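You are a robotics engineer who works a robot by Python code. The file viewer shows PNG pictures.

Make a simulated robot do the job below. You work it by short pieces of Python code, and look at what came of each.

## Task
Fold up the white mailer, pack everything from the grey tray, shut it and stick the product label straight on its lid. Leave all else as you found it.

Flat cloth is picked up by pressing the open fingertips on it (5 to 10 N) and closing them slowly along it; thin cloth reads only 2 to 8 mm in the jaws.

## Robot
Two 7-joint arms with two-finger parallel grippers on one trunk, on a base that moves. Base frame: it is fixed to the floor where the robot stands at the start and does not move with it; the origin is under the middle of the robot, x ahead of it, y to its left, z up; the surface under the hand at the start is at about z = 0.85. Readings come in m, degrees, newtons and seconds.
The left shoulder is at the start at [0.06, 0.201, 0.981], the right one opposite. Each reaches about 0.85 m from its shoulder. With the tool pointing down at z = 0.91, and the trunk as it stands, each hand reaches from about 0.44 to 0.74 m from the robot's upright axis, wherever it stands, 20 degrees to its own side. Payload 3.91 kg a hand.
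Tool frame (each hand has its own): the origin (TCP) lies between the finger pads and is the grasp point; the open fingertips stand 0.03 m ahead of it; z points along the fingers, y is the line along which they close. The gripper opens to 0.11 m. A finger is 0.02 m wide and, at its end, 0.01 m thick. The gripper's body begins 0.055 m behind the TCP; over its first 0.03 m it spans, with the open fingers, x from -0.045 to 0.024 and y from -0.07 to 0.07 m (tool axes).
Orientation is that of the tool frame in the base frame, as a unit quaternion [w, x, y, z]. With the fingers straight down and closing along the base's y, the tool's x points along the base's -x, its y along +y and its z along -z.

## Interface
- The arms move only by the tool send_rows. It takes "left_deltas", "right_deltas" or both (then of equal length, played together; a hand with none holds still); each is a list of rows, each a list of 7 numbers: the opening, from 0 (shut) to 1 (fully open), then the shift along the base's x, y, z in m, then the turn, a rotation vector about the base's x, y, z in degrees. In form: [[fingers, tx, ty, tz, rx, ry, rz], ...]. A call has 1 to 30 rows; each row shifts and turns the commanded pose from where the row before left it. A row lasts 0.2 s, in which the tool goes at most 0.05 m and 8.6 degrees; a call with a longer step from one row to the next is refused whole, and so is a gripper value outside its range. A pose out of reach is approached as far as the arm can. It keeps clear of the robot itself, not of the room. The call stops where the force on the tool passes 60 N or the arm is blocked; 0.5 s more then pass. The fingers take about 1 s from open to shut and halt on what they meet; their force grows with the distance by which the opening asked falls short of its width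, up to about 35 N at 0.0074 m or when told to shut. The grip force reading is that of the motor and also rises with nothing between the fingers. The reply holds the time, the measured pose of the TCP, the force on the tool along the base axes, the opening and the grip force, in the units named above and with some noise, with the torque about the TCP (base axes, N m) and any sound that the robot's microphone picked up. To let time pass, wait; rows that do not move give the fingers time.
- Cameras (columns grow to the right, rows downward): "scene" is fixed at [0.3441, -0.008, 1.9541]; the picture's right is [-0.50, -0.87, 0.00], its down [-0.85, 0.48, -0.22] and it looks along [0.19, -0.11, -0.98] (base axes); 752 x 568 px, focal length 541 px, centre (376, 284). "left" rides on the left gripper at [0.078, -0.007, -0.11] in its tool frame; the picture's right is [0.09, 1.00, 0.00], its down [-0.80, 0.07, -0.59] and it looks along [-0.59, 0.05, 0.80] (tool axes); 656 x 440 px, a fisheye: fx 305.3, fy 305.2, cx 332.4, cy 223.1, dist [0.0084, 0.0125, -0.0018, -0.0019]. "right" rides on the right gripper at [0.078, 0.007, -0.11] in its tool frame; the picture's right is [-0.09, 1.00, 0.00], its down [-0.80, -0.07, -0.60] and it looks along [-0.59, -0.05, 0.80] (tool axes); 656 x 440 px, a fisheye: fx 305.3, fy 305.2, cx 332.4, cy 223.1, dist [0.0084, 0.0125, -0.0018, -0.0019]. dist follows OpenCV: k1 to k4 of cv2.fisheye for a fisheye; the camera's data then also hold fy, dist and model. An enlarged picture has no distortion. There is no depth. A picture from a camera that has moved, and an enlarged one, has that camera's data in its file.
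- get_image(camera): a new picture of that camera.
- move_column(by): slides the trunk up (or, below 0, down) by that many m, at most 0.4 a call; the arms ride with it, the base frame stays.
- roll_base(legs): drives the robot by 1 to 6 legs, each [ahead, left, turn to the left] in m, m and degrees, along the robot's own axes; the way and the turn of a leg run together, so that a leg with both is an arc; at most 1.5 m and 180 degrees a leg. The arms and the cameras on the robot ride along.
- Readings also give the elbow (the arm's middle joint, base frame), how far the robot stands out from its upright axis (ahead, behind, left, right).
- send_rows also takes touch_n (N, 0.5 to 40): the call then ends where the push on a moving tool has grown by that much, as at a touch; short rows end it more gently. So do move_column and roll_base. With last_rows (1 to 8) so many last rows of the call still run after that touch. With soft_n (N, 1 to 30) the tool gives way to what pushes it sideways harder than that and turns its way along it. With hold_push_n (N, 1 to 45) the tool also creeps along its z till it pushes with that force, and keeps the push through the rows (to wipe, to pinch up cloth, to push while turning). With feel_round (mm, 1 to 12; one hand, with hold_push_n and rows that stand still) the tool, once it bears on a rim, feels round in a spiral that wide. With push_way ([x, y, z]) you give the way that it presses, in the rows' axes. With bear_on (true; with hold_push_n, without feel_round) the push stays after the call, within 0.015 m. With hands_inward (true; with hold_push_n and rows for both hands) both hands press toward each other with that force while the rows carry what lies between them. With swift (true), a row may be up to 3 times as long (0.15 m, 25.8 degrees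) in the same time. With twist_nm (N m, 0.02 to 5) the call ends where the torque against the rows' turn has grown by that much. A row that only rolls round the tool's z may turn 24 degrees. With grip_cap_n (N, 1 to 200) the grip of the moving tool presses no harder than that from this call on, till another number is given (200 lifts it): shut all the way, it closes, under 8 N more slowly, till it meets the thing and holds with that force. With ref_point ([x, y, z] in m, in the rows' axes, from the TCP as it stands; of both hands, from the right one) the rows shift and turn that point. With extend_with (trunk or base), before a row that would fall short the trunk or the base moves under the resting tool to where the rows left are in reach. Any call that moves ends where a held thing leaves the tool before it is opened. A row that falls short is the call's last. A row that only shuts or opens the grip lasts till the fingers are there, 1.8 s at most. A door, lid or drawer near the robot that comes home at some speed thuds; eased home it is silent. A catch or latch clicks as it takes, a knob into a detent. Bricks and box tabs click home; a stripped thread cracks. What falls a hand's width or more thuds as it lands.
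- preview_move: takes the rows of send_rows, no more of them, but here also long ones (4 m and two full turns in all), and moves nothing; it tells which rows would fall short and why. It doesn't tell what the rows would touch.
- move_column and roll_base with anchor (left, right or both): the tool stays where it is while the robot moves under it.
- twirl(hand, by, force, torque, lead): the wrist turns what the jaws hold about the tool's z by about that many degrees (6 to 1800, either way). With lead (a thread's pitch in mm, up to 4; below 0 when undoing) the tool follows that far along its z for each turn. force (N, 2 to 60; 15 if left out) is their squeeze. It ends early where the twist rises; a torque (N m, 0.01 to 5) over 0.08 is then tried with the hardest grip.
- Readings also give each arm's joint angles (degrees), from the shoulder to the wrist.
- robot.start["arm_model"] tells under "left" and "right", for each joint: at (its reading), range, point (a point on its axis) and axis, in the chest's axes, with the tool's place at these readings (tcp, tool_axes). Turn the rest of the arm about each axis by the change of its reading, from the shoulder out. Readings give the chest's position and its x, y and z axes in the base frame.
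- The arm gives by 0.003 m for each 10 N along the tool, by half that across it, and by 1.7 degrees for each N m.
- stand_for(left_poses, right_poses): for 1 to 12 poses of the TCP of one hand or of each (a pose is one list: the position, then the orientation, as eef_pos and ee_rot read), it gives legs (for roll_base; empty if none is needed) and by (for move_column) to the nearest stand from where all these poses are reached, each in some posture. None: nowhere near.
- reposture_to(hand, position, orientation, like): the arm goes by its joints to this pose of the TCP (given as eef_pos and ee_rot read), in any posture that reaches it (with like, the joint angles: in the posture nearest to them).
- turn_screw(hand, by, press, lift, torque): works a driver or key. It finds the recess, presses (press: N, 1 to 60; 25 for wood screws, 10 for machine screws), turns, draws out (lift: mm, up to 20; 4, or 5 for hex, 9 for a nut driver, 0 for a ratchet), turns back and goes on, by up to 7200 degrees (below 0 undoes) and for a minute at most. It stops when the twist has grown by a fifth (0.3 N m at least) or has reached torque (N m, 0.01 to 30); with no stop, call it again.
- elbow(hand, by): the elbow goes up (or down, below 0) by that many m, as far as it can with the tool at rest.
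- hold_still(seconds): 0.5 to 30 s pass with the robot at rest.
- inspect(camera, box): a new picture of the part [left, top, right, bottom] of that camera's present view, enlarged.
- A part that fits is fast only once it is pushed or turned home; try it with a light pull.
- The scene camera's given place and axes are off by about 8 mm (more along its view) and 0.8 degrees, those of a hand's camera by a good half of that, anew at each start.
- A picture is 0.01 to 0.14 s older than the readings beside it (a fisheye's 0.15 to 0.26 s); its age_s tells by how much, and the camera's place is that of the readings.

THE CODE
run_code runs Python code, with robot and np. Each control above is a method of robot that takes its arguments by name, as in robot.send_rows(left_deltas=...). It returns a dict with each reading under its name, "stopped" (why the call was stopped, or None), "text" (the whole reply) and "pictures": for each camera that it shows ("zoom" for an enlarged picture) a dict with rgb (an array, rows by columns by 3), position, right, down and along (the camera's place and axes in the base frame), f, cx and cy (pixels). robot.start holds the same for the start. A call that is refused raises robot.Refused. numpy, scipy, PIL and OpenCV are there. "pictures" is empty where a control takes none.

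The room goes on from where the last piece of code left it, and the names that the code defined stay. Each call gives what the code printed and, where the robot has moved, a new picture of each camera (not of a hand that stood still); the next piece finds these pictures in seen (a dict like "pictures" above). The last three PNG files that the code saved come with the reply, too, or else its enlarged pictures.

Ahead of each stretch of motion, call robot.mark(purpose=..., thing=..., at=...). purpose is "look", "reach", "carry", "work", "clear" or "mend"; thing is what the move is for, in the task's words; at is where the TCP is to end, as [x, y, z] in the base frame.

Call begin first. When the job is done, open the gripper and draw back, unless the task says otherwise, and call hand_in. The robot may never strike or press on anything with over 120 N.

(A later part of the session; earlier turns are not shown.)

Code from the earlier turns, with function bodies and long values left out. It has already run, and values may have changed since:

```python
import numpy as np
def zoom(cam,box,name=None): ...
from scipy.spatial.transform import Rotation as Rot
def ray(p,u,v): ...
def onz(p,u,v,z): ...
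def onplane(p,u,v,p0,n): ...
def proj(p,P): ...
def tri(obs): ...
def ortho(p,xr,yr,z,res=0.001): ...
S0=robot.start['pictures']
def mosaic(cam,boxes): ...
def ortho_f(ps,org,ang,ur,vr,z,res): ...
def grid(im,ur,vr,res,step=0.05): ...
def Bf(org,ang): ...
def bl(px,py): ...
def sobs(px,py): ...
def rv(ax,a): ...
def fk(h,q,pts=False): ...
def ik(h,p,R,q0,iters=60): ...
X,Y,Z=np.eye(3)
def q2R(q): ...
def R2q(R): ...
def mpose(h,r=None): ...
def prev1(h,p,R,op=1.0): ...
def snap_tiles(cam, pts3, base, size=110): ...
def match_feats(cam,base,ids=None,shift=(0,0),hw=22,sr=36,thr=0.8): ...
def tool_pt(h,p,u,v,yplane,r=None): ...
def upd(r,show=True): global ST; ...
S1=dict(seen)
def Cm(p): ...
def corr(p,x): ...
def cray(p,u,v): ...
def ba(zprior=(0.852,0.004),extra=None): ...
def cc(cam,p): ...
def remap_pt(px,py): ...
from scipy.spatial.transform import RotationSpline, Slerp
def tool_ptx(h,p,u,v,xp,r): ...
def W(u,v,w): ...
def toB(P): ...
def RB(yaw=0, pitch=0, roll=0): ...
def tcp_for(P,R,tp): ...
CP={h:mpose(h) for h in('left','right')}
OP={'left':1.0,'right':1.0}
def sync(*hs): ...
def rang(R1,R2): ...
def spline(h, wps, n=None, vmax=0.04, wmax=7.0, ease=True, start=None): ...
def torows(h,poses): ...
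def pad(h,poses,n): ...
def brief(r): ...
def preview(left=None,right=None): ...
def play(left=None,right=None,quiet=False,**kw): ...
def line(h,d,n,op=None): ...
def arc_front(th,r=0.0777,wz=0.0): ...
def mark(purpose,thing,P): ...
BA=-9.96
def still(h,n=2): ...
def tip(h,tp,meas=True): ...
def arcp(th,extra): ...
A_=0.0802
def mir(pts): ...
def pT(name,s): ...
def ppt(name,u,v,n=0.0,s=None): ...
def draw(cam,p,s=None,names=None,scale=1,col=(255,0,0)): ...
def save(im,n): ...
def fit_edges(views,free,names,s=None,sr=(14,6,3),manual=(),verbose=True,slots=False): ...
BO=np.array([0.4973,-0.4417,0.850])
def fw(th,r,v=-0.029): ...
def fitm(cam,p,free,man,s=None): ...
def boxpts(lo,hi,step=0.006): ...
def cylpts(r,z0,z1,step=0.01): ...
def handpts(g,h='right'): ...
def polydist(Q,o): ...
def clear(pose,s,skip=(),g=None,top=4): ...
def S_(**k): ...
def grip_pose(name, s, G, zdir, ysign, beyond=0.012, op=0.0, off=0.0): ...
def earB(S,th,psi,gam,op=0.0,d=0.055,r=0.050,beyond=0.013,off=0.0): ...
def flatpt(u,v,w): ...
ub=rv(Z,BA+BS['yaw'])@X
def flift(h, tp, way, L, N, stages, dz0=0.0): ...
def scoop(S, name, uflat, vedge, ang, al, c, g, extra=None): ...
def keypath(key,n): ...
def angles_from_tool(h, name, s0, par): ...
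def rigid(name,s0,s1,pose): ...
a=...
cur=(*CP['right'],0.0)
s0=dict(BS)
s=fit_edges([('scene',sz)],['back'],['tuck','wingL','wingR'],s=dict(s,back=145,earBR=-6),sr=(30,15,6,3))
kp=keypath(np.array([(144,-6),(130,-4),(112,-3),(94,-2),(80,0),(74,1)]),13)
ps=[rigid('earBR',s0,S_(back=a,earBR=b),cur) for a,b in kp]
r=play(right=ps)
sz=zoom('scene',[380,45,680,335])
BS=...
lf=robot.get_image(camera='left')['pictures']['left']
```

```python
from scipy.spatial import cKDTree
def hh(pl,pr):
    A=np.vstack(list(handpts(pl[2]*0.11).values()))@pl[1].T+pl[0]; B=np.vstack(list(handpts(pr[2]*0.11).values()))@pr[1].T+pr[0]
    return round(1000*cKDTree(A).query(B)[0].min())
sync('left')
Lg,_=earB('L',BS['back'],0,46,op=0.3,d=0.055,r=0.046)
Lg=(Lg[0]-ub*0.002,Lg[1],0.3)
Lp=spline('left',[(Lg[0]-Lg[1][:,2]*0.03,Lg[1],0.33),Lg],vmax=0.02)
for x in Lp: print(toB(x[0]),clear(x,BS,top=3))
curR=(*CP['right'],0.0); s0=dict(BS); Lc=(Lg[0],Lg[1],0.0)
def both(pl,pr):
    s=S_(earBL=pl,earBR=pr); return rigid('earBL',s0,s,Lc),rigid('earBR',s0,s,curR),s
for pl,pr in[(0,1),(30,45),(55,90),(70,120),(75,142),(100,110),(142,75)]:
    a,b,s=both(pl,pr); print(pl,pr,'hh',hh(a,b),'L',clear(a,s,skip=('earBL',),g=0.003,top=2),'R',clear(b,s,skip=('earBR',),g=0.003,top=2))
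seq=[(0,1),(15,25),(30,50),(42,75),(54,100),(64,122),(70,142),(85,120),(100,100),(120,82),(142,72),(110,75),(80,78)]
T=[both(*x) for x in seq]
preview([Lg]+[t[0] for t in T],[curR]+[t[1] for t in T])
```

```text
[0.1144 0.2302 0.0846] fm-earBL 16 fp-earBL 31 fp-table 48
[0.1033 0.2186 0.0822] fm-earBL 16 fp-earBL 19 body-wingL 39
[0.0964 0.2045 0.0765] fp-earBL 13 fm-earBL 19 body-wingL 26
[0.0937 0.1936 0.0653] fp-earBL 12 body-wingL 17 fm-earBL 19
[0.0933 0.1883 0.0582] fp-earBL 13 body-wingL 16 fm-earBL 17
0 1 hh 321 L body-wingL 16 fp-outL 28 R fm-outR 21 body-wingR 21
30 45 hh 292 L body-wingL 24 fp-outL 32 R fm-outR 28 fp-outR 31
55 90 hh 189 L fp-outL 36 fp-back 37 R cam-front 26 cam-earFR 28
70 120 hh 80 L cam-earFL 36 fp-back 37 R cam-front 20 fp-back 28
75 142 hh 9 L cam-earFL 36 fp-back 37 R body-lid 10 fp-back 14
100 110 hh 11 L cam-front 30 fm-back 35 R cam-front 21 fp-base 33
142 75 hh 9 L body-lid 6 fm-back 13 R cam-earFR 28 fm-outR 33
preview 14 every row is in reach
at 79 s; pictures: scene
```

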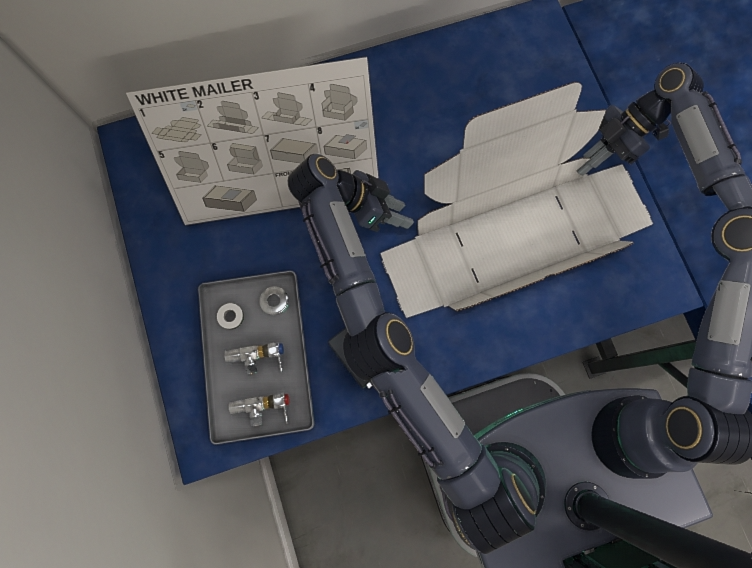

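```python
for pl,pr in[(40,142),(50,142),(75,110),(100,80),(120,62),(142,60),(142,55)]:
    a,b,s=both(pl,pr); print(pl,pr,'hh',hh(a,b))
mark('reach','white mailer, left back ear',Lg[0])
r=play(left=Lp+[(Lg[0],Lg[1],0.12),(Lg[0],Lg[1],0.0),(Lg[0],Lg[1],0.0),(Lg[0],Lg[1],0.0)]); print(r['left_wrist_torque'],r['right_wrist_torque'])
sz=zoom('scene',[380,45,680,335])
BS=fit_edges([('scene',sz)],['u','v','yaw','back','front'],['inL','inR','tuck','wingL','wingR','front','earFL','earFR'],sr=(8,4,2))
print(angles_from_tool('right','earBR',BS,'back'),angles_from_tool('left','earBL',BS,'back'))
def tipin(h,name,s=None):
    Rk,t=pT(name,s or BS); p,R=mpose(h); return Rk.T@(p+R@np.array([0,0,0.03])-t)
print(tipin('left','earBL'),tipin('right','earBR'))
```

```text
40 142 hh 74
50 142 hh 56
75 110 hh 100
100 80 hh 119
120 62 hh 102
142 60 hh 40
142 55 hh 49
t 81.8 stopped None
 left B[0.0935 0.1877 0.0574] F[0.7 0.6 1.1] w 0.0021 g 34.9 err [ 0.2 -0.6 -0.8] 0.3deg
 right B[ 0.1024 -0.1884  0.0537] F[-1.3 -0.1 -0.4] w 0.0022 g 35.0 err [-0.5  1.   1.8] 1.2deg 
  >> left joints allow a turn about the tool's z of: [110.0, -270.0]
[0.04, 0.12, 0.02] [-0.15, -0.05, 0.03]
fit n 359 med 0.29 {'u': 0.0064, 'v': -0.0026, 'yaw': 1.9776, 'back': 75.9413, 'front': 69.1927}
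[75.1123  1.3287] [75.3423 -0.1305]
[0.1157 0.1665 0.0007] [ 0.1112 -0.1682  0.0026]
at 82 s; pictures: scene, left, 229_zoom.png
```

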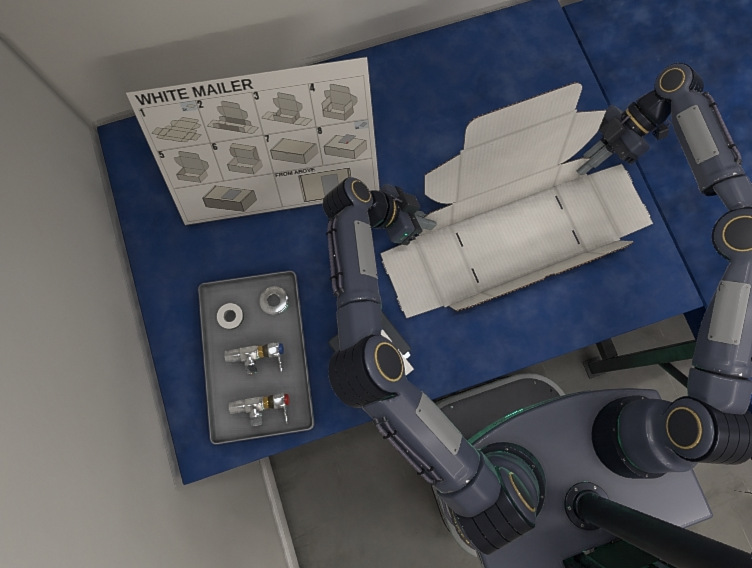

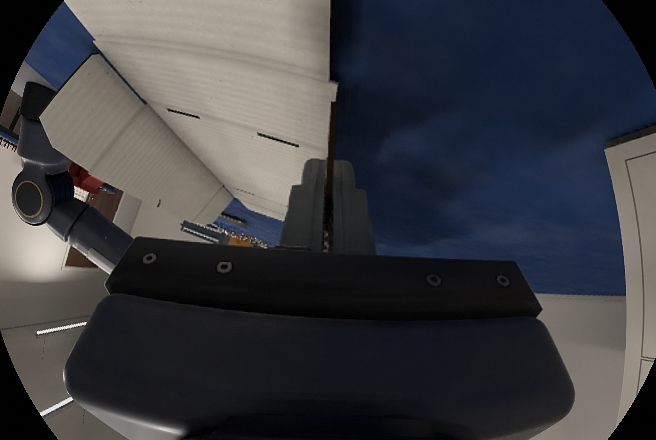

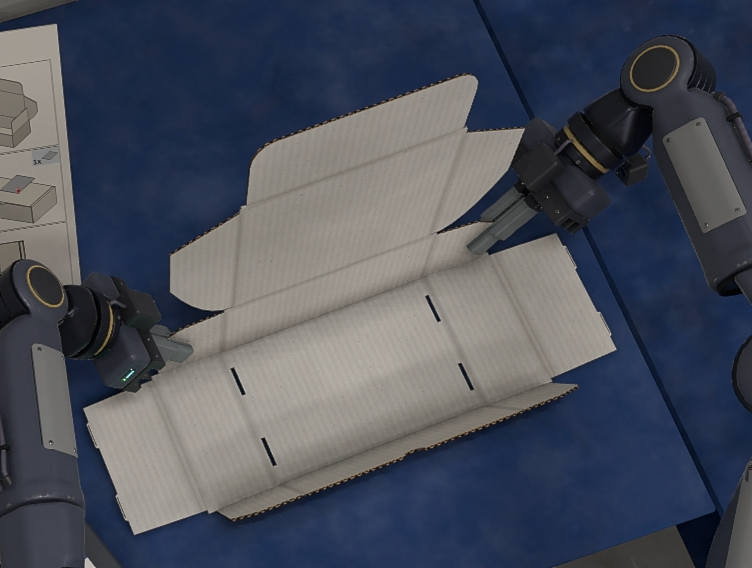

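```python
sync(); BS.update(back=75.4,earBR=1.3,earBL=0.0); s0=dict(BS)
def mkrig(h,name,s0):
    q=tipin(h,name,s0); off=pT(name,s0)[0][:,2]*q[2]; cur=(CP[h][0]-off,CP[h][1],0.0)
    def f(s):
        p,R,o=rigid(name,s0,s,cur); return (p+off,R,o)
    return f
fL=mkrig('left','earBL',s0); fR=mkrig('right','earBR',s0)
def ears(kp,names=('earBL','earBR')):
    ss=[S_(**dict(zip(names,x))) for x in kp]; return [fL(s) for s in ss],[fR(s) for s in ss]
def ramp(a,b,step=8.0):
    a=np.array(a,float); b=np.array(b,float); n=int(np.ceil(np.abs(b-a).max()/step))+1
    vv=np.minimum(1,np.minimum((np.arange(n)+1)/2,(n-np.arange(n))/2)); s=np.cumsum(vv)/vv.sum()
    return [a+(b-a)*x for x in s]
Lp,Rp=ears(ramp((0,1.3),(48,140))+[(48,141)])
if preview(Lp,Rp):
    mark('work','white mailer, fold the back ears in',Rp[-1][0])
    r=play(Lp,Rp); print(r['left_wrist_torque'],r['right_wrist_torque'])
    print(angles_from_tool('right','earBR',S_(earBR=140),'back'),angles_from_tool('left','earBL',S_(earBL=48),'back'))
```

```text
preview 20 every row is in reach
t 86.2 stopped None
 left B[0.0454 0.1631 0.069 ] F[ 0.  -7.  -0.9] w 0.0021 g 35.0 err [-1.3 -1.1 -0.8] 0.8deg
 right B[ 0.0597 -0.0668  0.0633] F[1.  5.8 2.1] w 0.0021 g 34.9 err [ 1.6  2.2 -0.9] 0.9deg 
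  >> left joints allow a turn about the tool's z of: [180.0, -250.0] | right joints allow a turn about the tool's z of: [150.0, -270.0]
[-0.18, -0.11, -0.36] [0.11, 0.12, 0.33]
[ 76.5673 140.3422] [75.5864 47.3569]
at 86 s; pictures: scene, right, left
```

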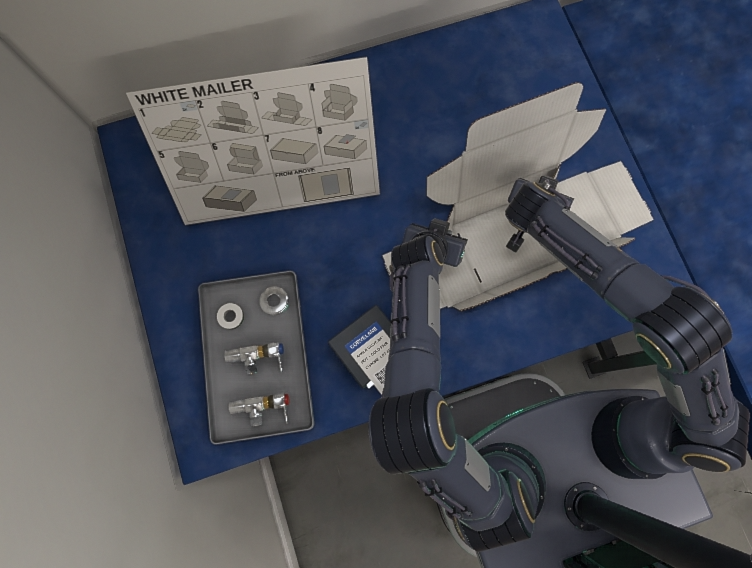

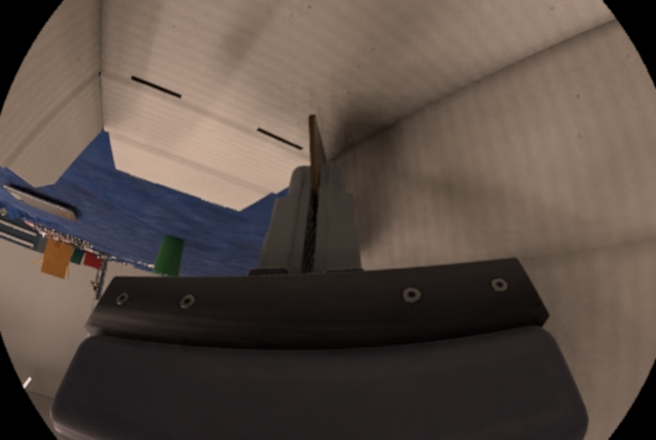

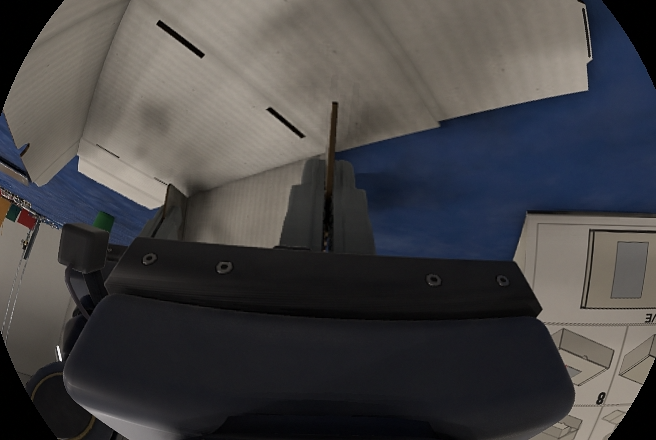

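```python
kp=keypath(np.array([(48,141),(58,116),(76,92),(100,72),(124,62),(141,60)]),15)+[(141.5,60)]
Lp,Rp=ears(kp)
print([hh(a,b) for a,b in list(zip(Lp,Rp))[::3]])
A=[(*CP['left'],0)]+Lp; B=[(*CP['right'],0)]+Rp; print(max(rang(a[1],b[1]) for a,b in zip(A,A[1:])),max(rang(a[1],b[1]) for a,b in zip(B,B[1:])))
kp2=ramp((141.5,60),(82,76),7.5); Lp2,Rp2=ears(kp2)
if preview(Lp+Lp2,Rp+Rp2):
    mark('work','white mailer, fold the back ears in',Lp[-1][0])
    r=play(Lp,Rp); print(r['left_wrist_torque'],r['right_wrist_torque'],angles_from_tool('left','earBL',S_(earBL=140),'back'))
    if not r['stopped']:
        r=play(Lp2,Rp2); print(r['left_wrist_torque'],r['right_wrist_torque'])
```

```text
[84, 134, 149, 125, 73, 44]
8.30352303523037 8.445200302343176
preview 25 every row is in reach
t 90.3 stopped None
 left B[0.0563 0.0684 0.0679] F[-0.8 -1.9 -0.9] w 0.0020 g 35.0 err [-1.3 -0.   0.1] 0.6deg
 right B[ 0.0464 -0.1577  0.0687] F[-1.2 -0.1  5.1] w 0.0018 g 34.8 err [ 0.7 -1.2  0.5] 0.7deg 
  >> left joints allow a turn about the tool's z of: [270.0, -120.0] | right joints allow a turn about the tool's z of: [250.0, -180.0]
[0.06, 0.08, -0.16] [0.09, -0.12, 0.13] [ 74.9062 141.0181]
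t 92.6 stopped None
 left B[0.0298 0.1294 0.0757] F[ 0.9 -2.5 -1.1] w 0.0020 g 35.3 err [-2.3  0.8  1.8] 0.5deg
 right B[ 0.0392 -0.1396  0.07  ] F[-2.5  2.2  4. ] w 0.0018 g 35.9 err [ 1.  -0.5  0. ] 0.9deg 
  >> left joints allow a turn about the tool's z of: [230.0, -210.0] | right joints allow a turn about the tool's z of: [240.0, -200.0]
[0.08, 0.1, -0.15] [0.05, -0.15, 0.24]
at 93 s; pictures: scene, right, left
```

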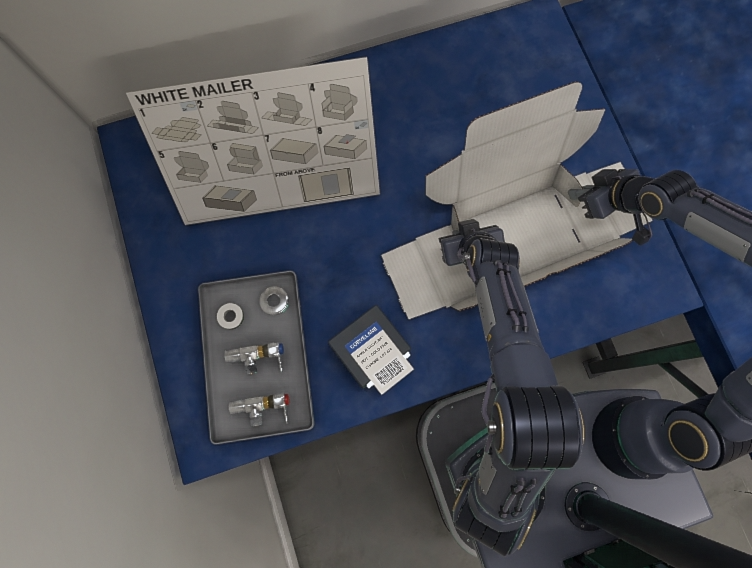

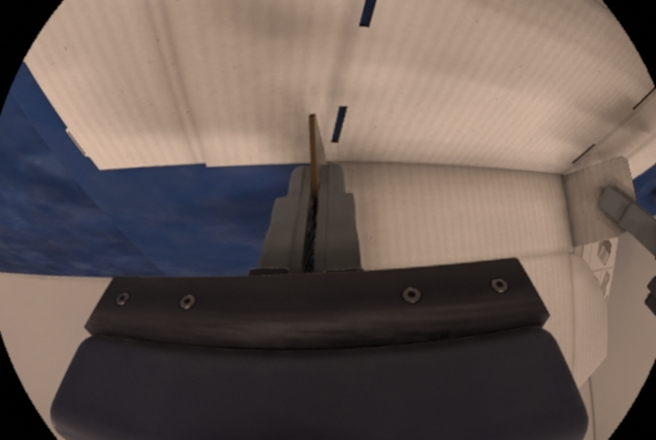

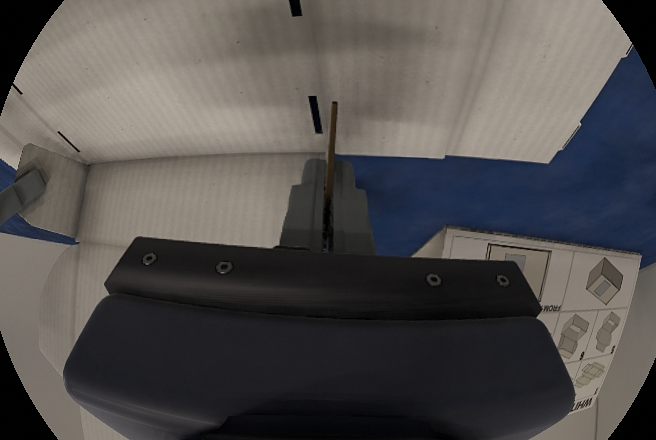

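```python
sz=zoom('scene',[380,45,680,335]); BS.update(earBL=82,earBR=76)
BS=fit_edges([('scene',sz)],['u','v','yaw','back','front'],['inL','inR','tuck','wingL','wingR','front','earFL','earFR'],sr=(8,4,2))
def earF(S,th,psi,gam,op=0.0,d=0.052,r=0.052,beyond=0.015,s=None):
    sg=1 if S=='L' else -1; s=dict(s or BS,front=th,**{'earF'+S:psi}); g=np.radians(gam)
    return grip_pose('earF'+S,s,(-A_-r,sg*(0.121+d)),(np.sin(g),-sg*np.cos(g)),-sg,beyond,op)
th=BS['front']; sB=S_(back=65,earBL=72,earBR=72)
for psi in(0,45,90,120,141):
    a=earF('L',th,psi,98); b=earF('R',th,psi,98); s=dict(sB,earFL=psi,earFR=psi)
    print(psi,toB(b[0]),'hh',hh(a,b),'L',clear(a,s,skip=('earFL',),g=0.003,top=2),'R',clear(b,s,skip=('earFR',),g=0.003,top=2))
sync()
def mid(R1,R2,t): return Slerp([0,1],Rot.from_matrix([R1,R2]))(t).as_matrix()
P={}
for h,S in(('left','L'),('right','R')):
    p,R=CP[h]; g=earF(S,th,0,98,op=0.3); pre=g[0]-g[1][:,2]*0.055
    w0=(p,R,0.3); w1=(p-R[:,2]*0.02+Z*0.04,mid(R,g[1],0.06),0.32)
    w2=((w1[0]+pre)/2+Z*0.012,mid(R,g[1],0.55),0.32)
    P[h]=[(p,R,0.18),w0]+spline(h,[w1,w2,(pre,mid(R,g[1],0.97),0.32),(g[0]-g[1][:,2]*0.035,g[1],0.3)],start=w0,wmax=8.0,vmax=0.025,n=22)
for a,b in list(zip(P['left'],P['right']))[1::2]: print('hh',hh(a,b),'L',clear(a,sB,top=2),'R',clear(b,sB,top=2))
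T=[(earF('L',th,psi,98),earF('R',th,psi,98)) for psi in(0,35,70,105,141)]
preview(P['left']+[t[0] for t in T],P['right']+[t[1] for t in T])
```

```text
fit n 316 med 0.48 {'u': 0.0075, 'v': -0.0047, 'yaw': 2.8743, 'back': 76.1998, 'front': 69.7692}
0 [-0.0871 -0.1805  0.0645] hh 88 L fp-table 32 fp-outL 34 R fm-table 32 fm-outR 34
45 [-0.0548 -0.1643  0.0767] hh 98 L fp-front 36 fm-front 36 R fm-front 36 fp-front 36
90 [-0.0428 -0.1283  0.0818] hh 118 L fm-front 36 fp-front 36 R fp-front 36 fm-front 36
120 [-0.0504 -0.1037  0.0795] hh 78 L fm-front 22 fp-front 31 R fp-front 22 fm-front 31
141 [-0.0621 -0.0905  0.0754] hh 67 L fm-front 9 fp-front 23 R fp-front 9 fm-front 23
hh 168 L fp-earBL 2 fm-earBL 22 R fm-earBR 5 fp-earBR 22
hh 170 L fp-earBL 2 fm-earBL 26 R fm-earBR 5 fp-earBR 25
hh 175 L fp-earBL 19 fm-earBL 36 R fm-earBR 16 fp-earBR 32
hh 171 L fp-earBL 27 fm-earBL 37 R fm-earBR 26 fp-earBR 34
hh 168 L fm-earBL 39 fp-earBL 40 R fp-earBR 38 fm-earBR 41
hh 139 L fm-earBL 48 fp-earBL 60 R fp-earBR 49 fm-earBR 61
hh 108 L fp-earFL 57 fm-earBL 59 R fm-earFR 53 fp-earBR 60
hh 83 L fp-earFL 38 fp-front 54 R fm-earFR 35 fm-front 54
hh 69 L fp-earFL 22 fp-front 42 R fm-earFR 19 fm-front 42
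hh 64 L fp-earFL 22 fm-earFL 35 R fm-earFR 21 fp-earFR 34
hh 71 L fm-earFL 23 fp-earFL 23 R fp-earFR 23 fm-earFR 23
hh 79 L fp-earFL 15 fm-earFL 15 R fm-earFR 15 fp-earFR 15
preview 29 every row is in reach
at 93 s; pictures: scene, 238_zoom.png
```

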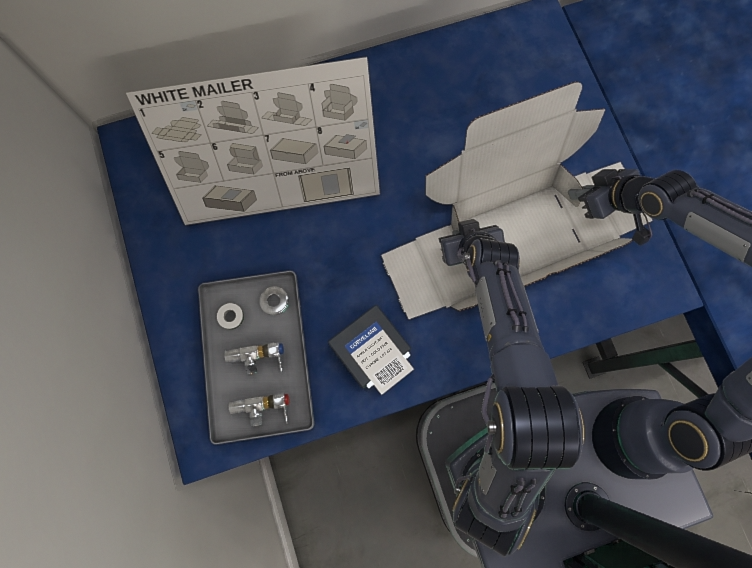

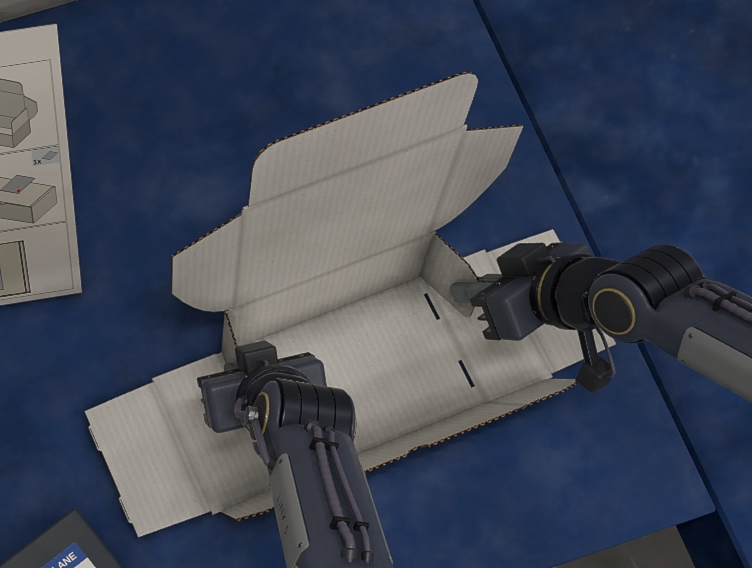

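```python
for h in P: P[h]=[(P[h][0][0],P[h][0][1],0.3)]+P[h][1:2]*2+P[h][2:]
mark('reach','white mailer, front ears',P['right'][-1][0])
r=play(P['left'],P['right'])
sz=zoom('scene',[380,45,680,335]); BS.update(earBL=72,earBR=72,back=68)
BS=fit_edges([('scene',sz)],['u','v','yaw','back'],['inL','inR','tuck','wingL','wingR'],sr=(25,12,5,2))
save(draw('scene',sz,scale=1.6),'a.png'); save(draw('left',seen['left'] if False else robot.get_image(camera='left')['pictures']['left'],scale=2),'b.png'); save(draw('right',robot.get_image(camera='right')['pictures']['right'],scale=2),'c.png')
```

```text
t 99.8 stopped None
 left B[-0.1128  0.154   0.0963] F[ 0.6  0.5 -0.1] w 0.0329 g 0.1 err [ 3.1 -1.4 -0.8] 0.3deg
 right B[-0.0998 -0.1778  0.0961] F[-0.3 -0.6  0.5] w 0.0331 g 0.0 err [-0.5 -1.6 -1. ] 0.5deg 
  >> left joints allow a turn about the tool's z of: [330.0, -30.0] | right joints allow a turn about the tool's z of: [50.0, -290.0]
fit n 245 med 0.28 {'u': 0.0078, 'v': -0.002, 'yaw': 2.5213, 'back': 64.7931}
at 100 s; pictures: scene, right, left, a.png, b.png, c.png
```

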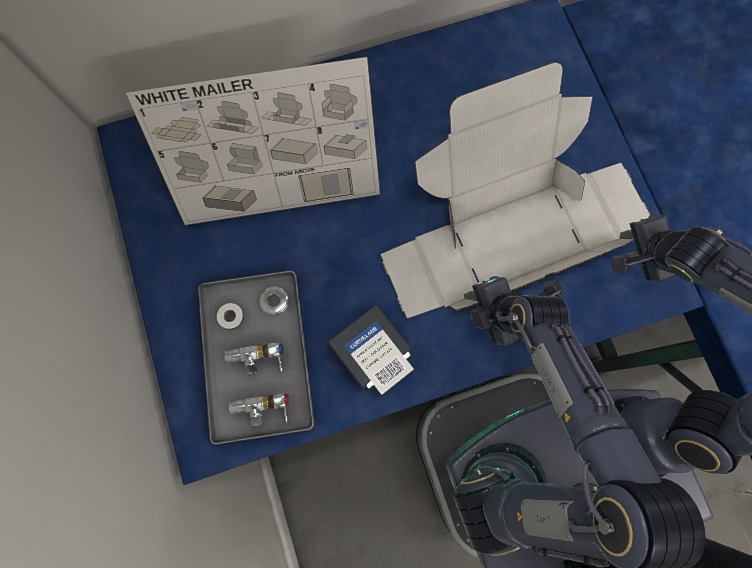

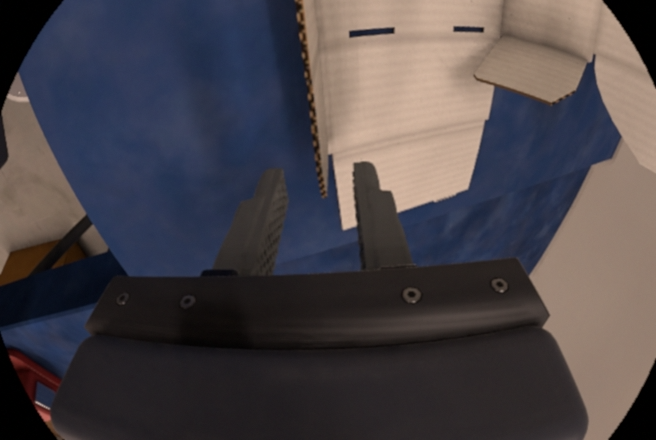

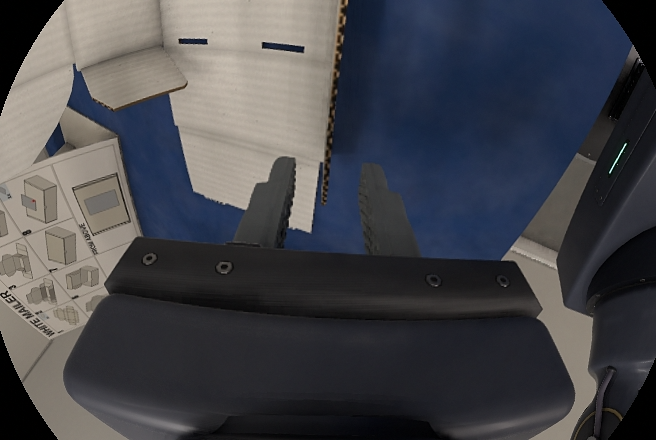

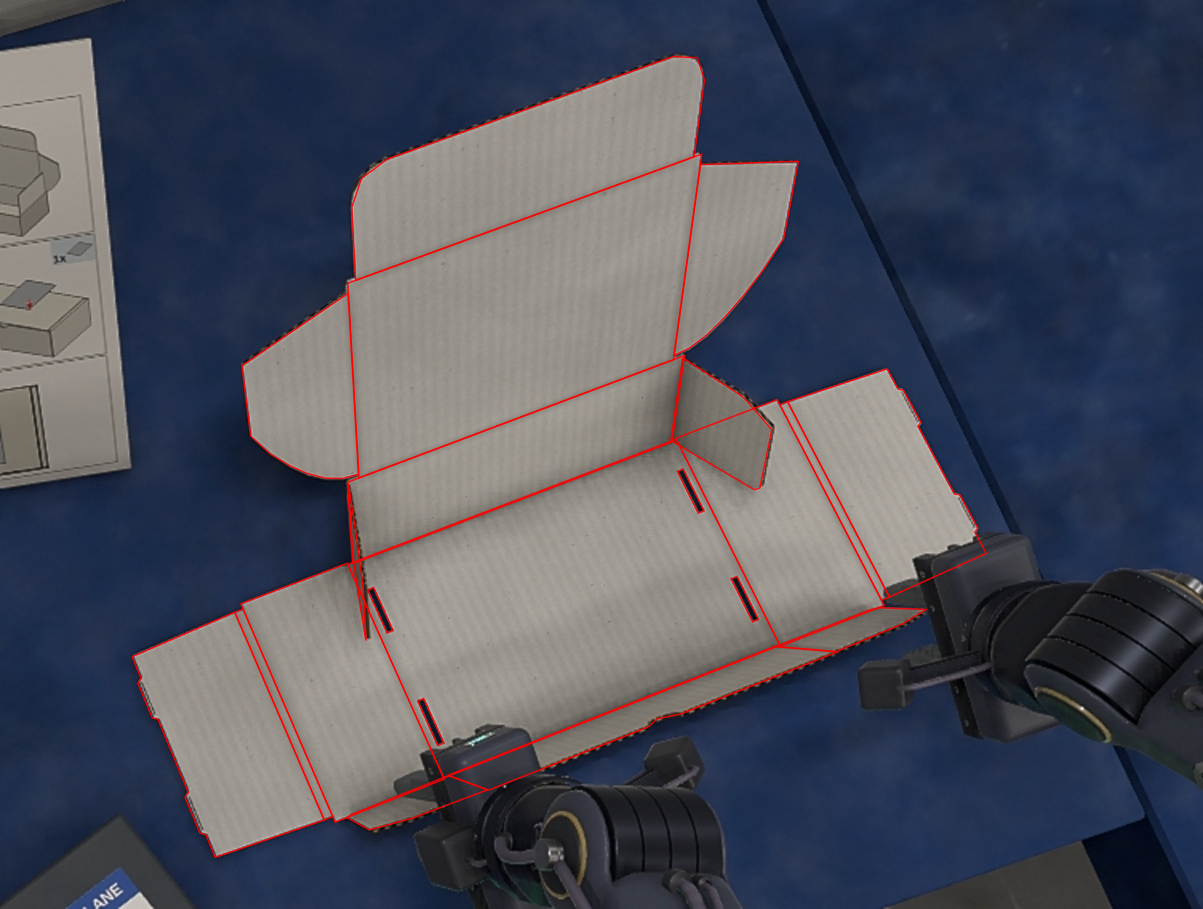

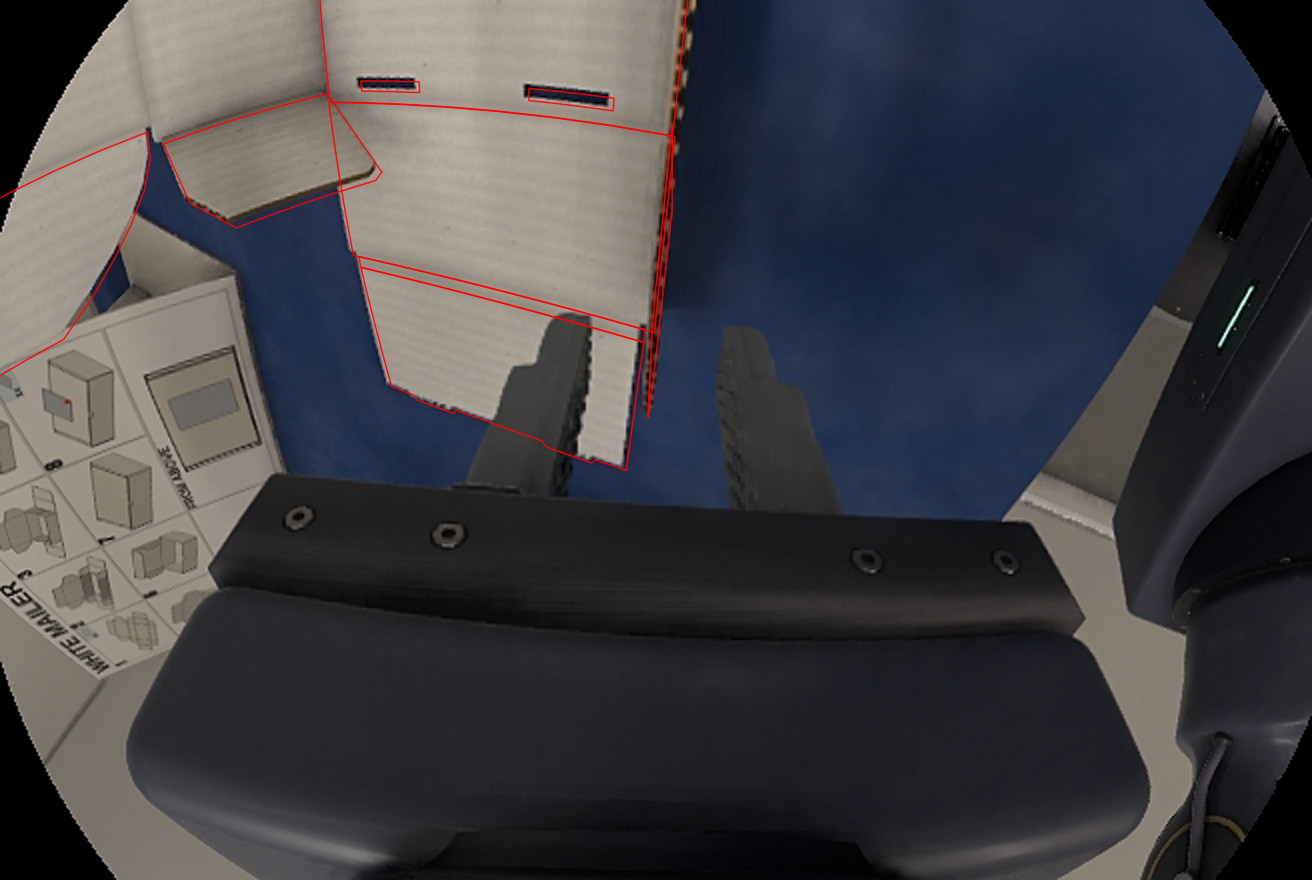

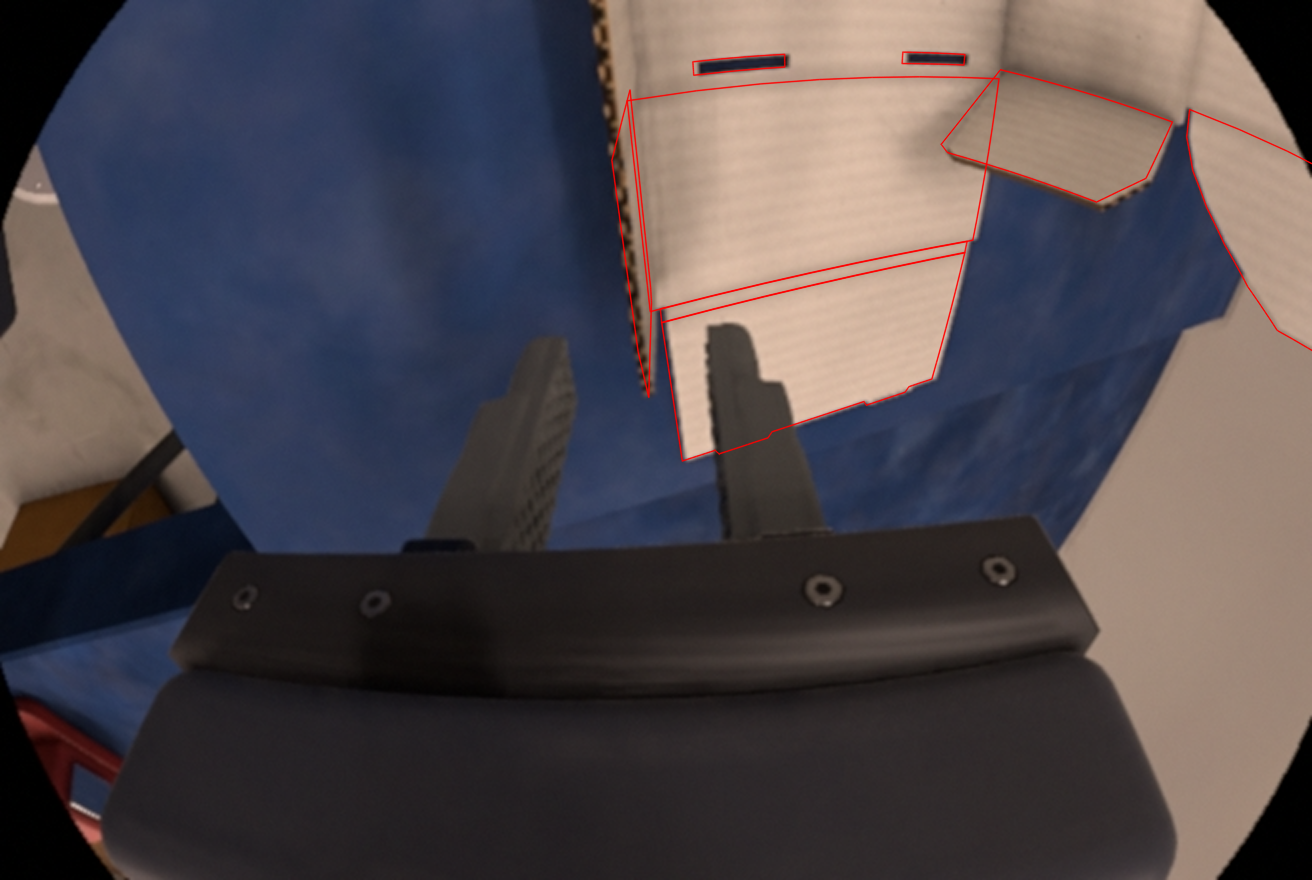

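```python
sync(); th=BS['front']=69.5
gL=earF('L',th,0,98,op=0.25); gR=earF('R',th,0,98,op=0.25)
gR=(gR[0]+ub*0.001,gR[1],0.25)
P={h:spline(h,[g],vmax=0.014)+[(g[0],g[1],o) for o in(0.08,0,0,0)] for h,g in(('left',gL),('right',gR))}
mark('reach','white mailer, front ears',gR[0])
r=play(P['left'],P['right']); print(r['left_wrist_torque'],r['right_wrist_torque'])
if max(r['left_gripper_width'],r['right_gripper_width'])<0.004 and min(r['left_gripper_width'],r['right_gripper_width'])>0.001:
    sync(); s0=dict(BS,earFL=0,earFR=0); print(tipin('left','earFL',s0),tipin('right','earFR',s0))
    fL=mkrig('left','earFL',s0); fR=mkrig('right','earFR',s0)
    Lp,Rp=ears(ramp((0,0),(141,141),8.3)+[(141.5,141.5)],('earFL','earFR'))
    if preview(Lp,Rp):
        mark('work','white mailer, fold the front ears in',Rp[-1][0])
        r=play(Lp,Rp); print(r['left_wrist_torque'],r['right_wrist_torque'])
        print(angles_from_tool('right','earFR',S_(earFR=140),'front'),angles_from_tool('left','earFL',S_(earFL=140),'front'))
```

```text
t 102.9 stopped None
 left B[-0.1038  0.163   0.0631] F[1.  0.2 2.1] w 0.0021 g 35.9 err [-0.5 -1.1 -1.3] 0.5deg
 right B[-0.0857 -0.1763  0.0635] F[-0.2 -1.6 -0.6] w 0.0022 g 35.3 err [ 1.5  1.  -0.9] 0.5deg 
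  >> left joints allow a turn about the tool's z of: [330.0, -110.0] | right joints allow a turn about the tool's z of: [50.0, -300.0]
[-0.05, 0.01, 0.03] [0.05, -0.08, 0.02]
[-0.1163  0.1739 -0.0011] [-0.1156 -0.1739  0.002 ]
preview 19 every row is in reach
t 107.0 stopped None
 left B[-0.072   0.0758  0.0761] F[-0.8 -5.7  3.1] w 0.0021 g 35.1 err [-0.3 -1.5  2.4] 0.5deg
 right B[-0.064  -0.0848  0.0757] F[-1.6  6.8  6.4] w 0.0022 g 35.2 err [-2.8  2.9  1.6] 0.5deg 
  >> left joints allow a turn about the tool's z of: [200.0, -250.0] | right joints allow a turn about the tool's z of: [280.0, -170.0]
[-0.04, 0.01, 0.24] [-0.14, 0.25, -0.27]
[ 69.512  141.5976] [ 69.5721 141.4118]
at 107 s; pictures: scene, right, left
```

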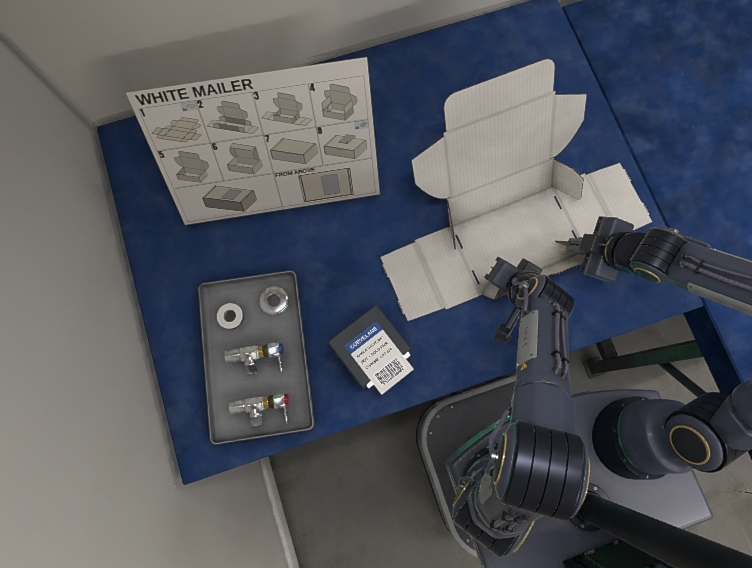

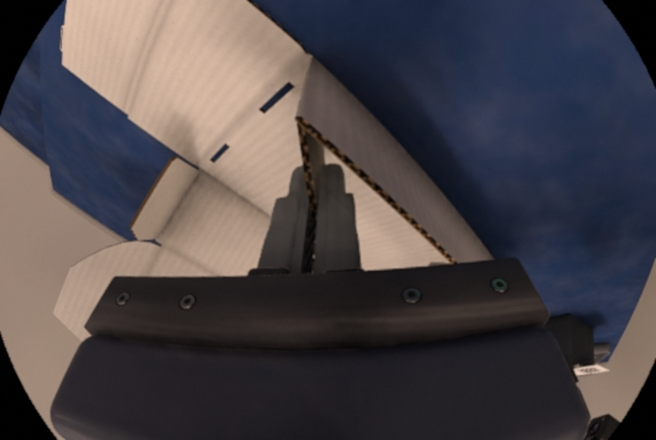

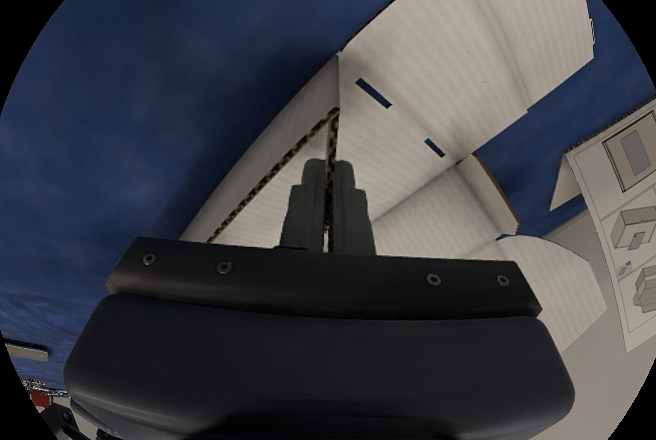

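```python
pR=cc('right',S1['right'])
im=ortho_f([pR],BO[:2],BA,(-0.3,0.05),(-0.42,-0.22),0.85,0.0005); 
im2=ortho_f([cc('scene',S0['scene'])],BO[:2],BA,(-0.3,0.05),(-0.42,-0.22),0.85,0.0005)
im3=ortho_f([cc('right',S0['right'])],BO[:2],BA,(-0.3,0.05),(-0.42,-0.22),0.85,0.0005)
save(np.hstack([grid(np.clip(x*1.8,0,255).astype(np.uint8),(-0.3,0.05),(-0.42,-0.22),0.0005) for x in(im,im2,im3)]),'a.png')
```

```text
at 107 s; pictures: a.png
```

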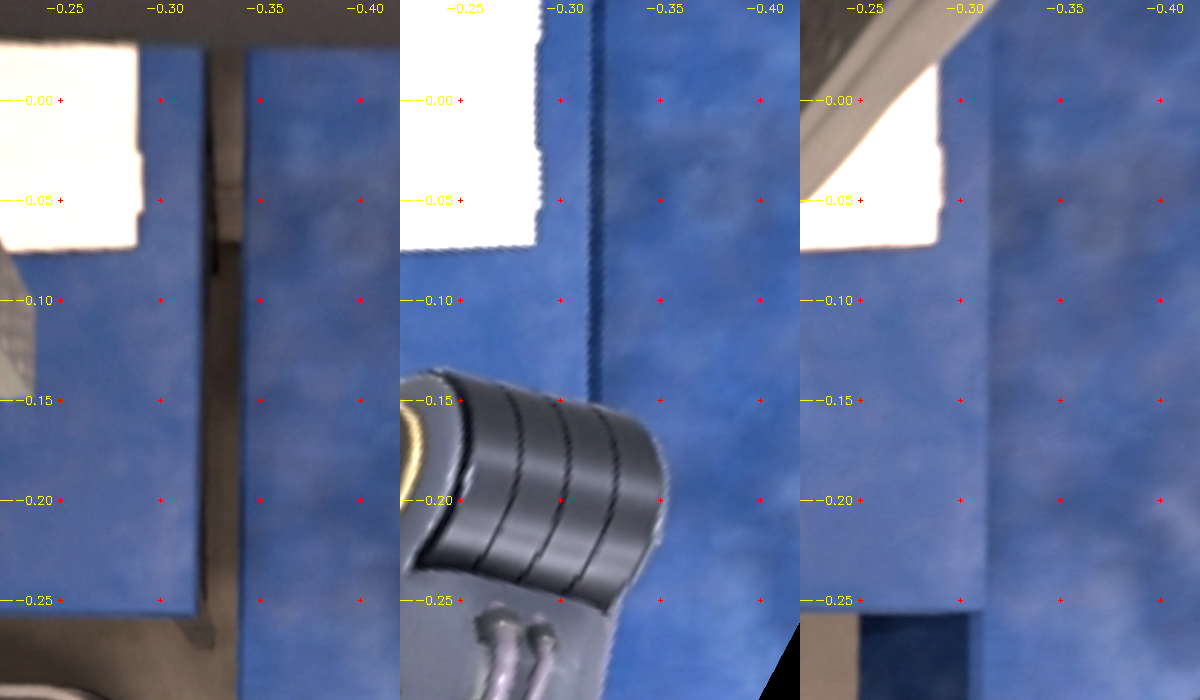

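```python
kp=ramp((141.5,141.5),(92,92),7.0); n=len(kp); Lp,Rp=ears(kp,('earFL','earFR'))
vh=rv(Z,BA)@Y
fr=[(141.5-x[0])/49.5 for x in kp]
sh=lambda ps:[(p-vh*0.052*f+Z*0.0005*f,R,o) for (p,R,o),f in zip(ps,fr)]
Lp,Rp=sh(Lp),sh(Rp)
if preview(Lp,Rp):
    mark('carry','white mailer, right flap over the table edge',Rp[-1][0])
    r=play(Lp,Rp)
    BS.update(v=BS['v']-0.052,earFL=92,earFR=92)
    sz=zoom('scene',[400,45,700,335])
    BS=fit_edges([('scene',sz)],['u','v','yaw','back'],['inL','inR','tuck','wingL','wingR'],sr=(25,12,5,2))
    save(draw('scene',sz,scale=1.6),'a.png')
```

```text
preview 9 every row is in reach
t 109.2 stopped None
 left B[-0.0555  0.064   0.0828] F[-1.6 -1.5  3.8] w 0.0021 g 35.4 err [0.5 1.5 2.2] 0.4deg
 right B[-0.0442 -0.1732  0.0823] F[-0.3  5.4  2.7] w 0.0019 g 35.1 err [-2.   2.4  1.2] 0.3deg 
  >> left joints allow a turn about the tool's z of: [250.0, -190.0] | right joints allow a turn about the tool's z of: [240.0, -200.0]
fit n 244 med 0.29 {'u': 0.0046, 'v': -0.0509, 'yaw': 3.6095, 'back': 60.2762}
at 109 s; pictures: scene, right, left, a.png
```

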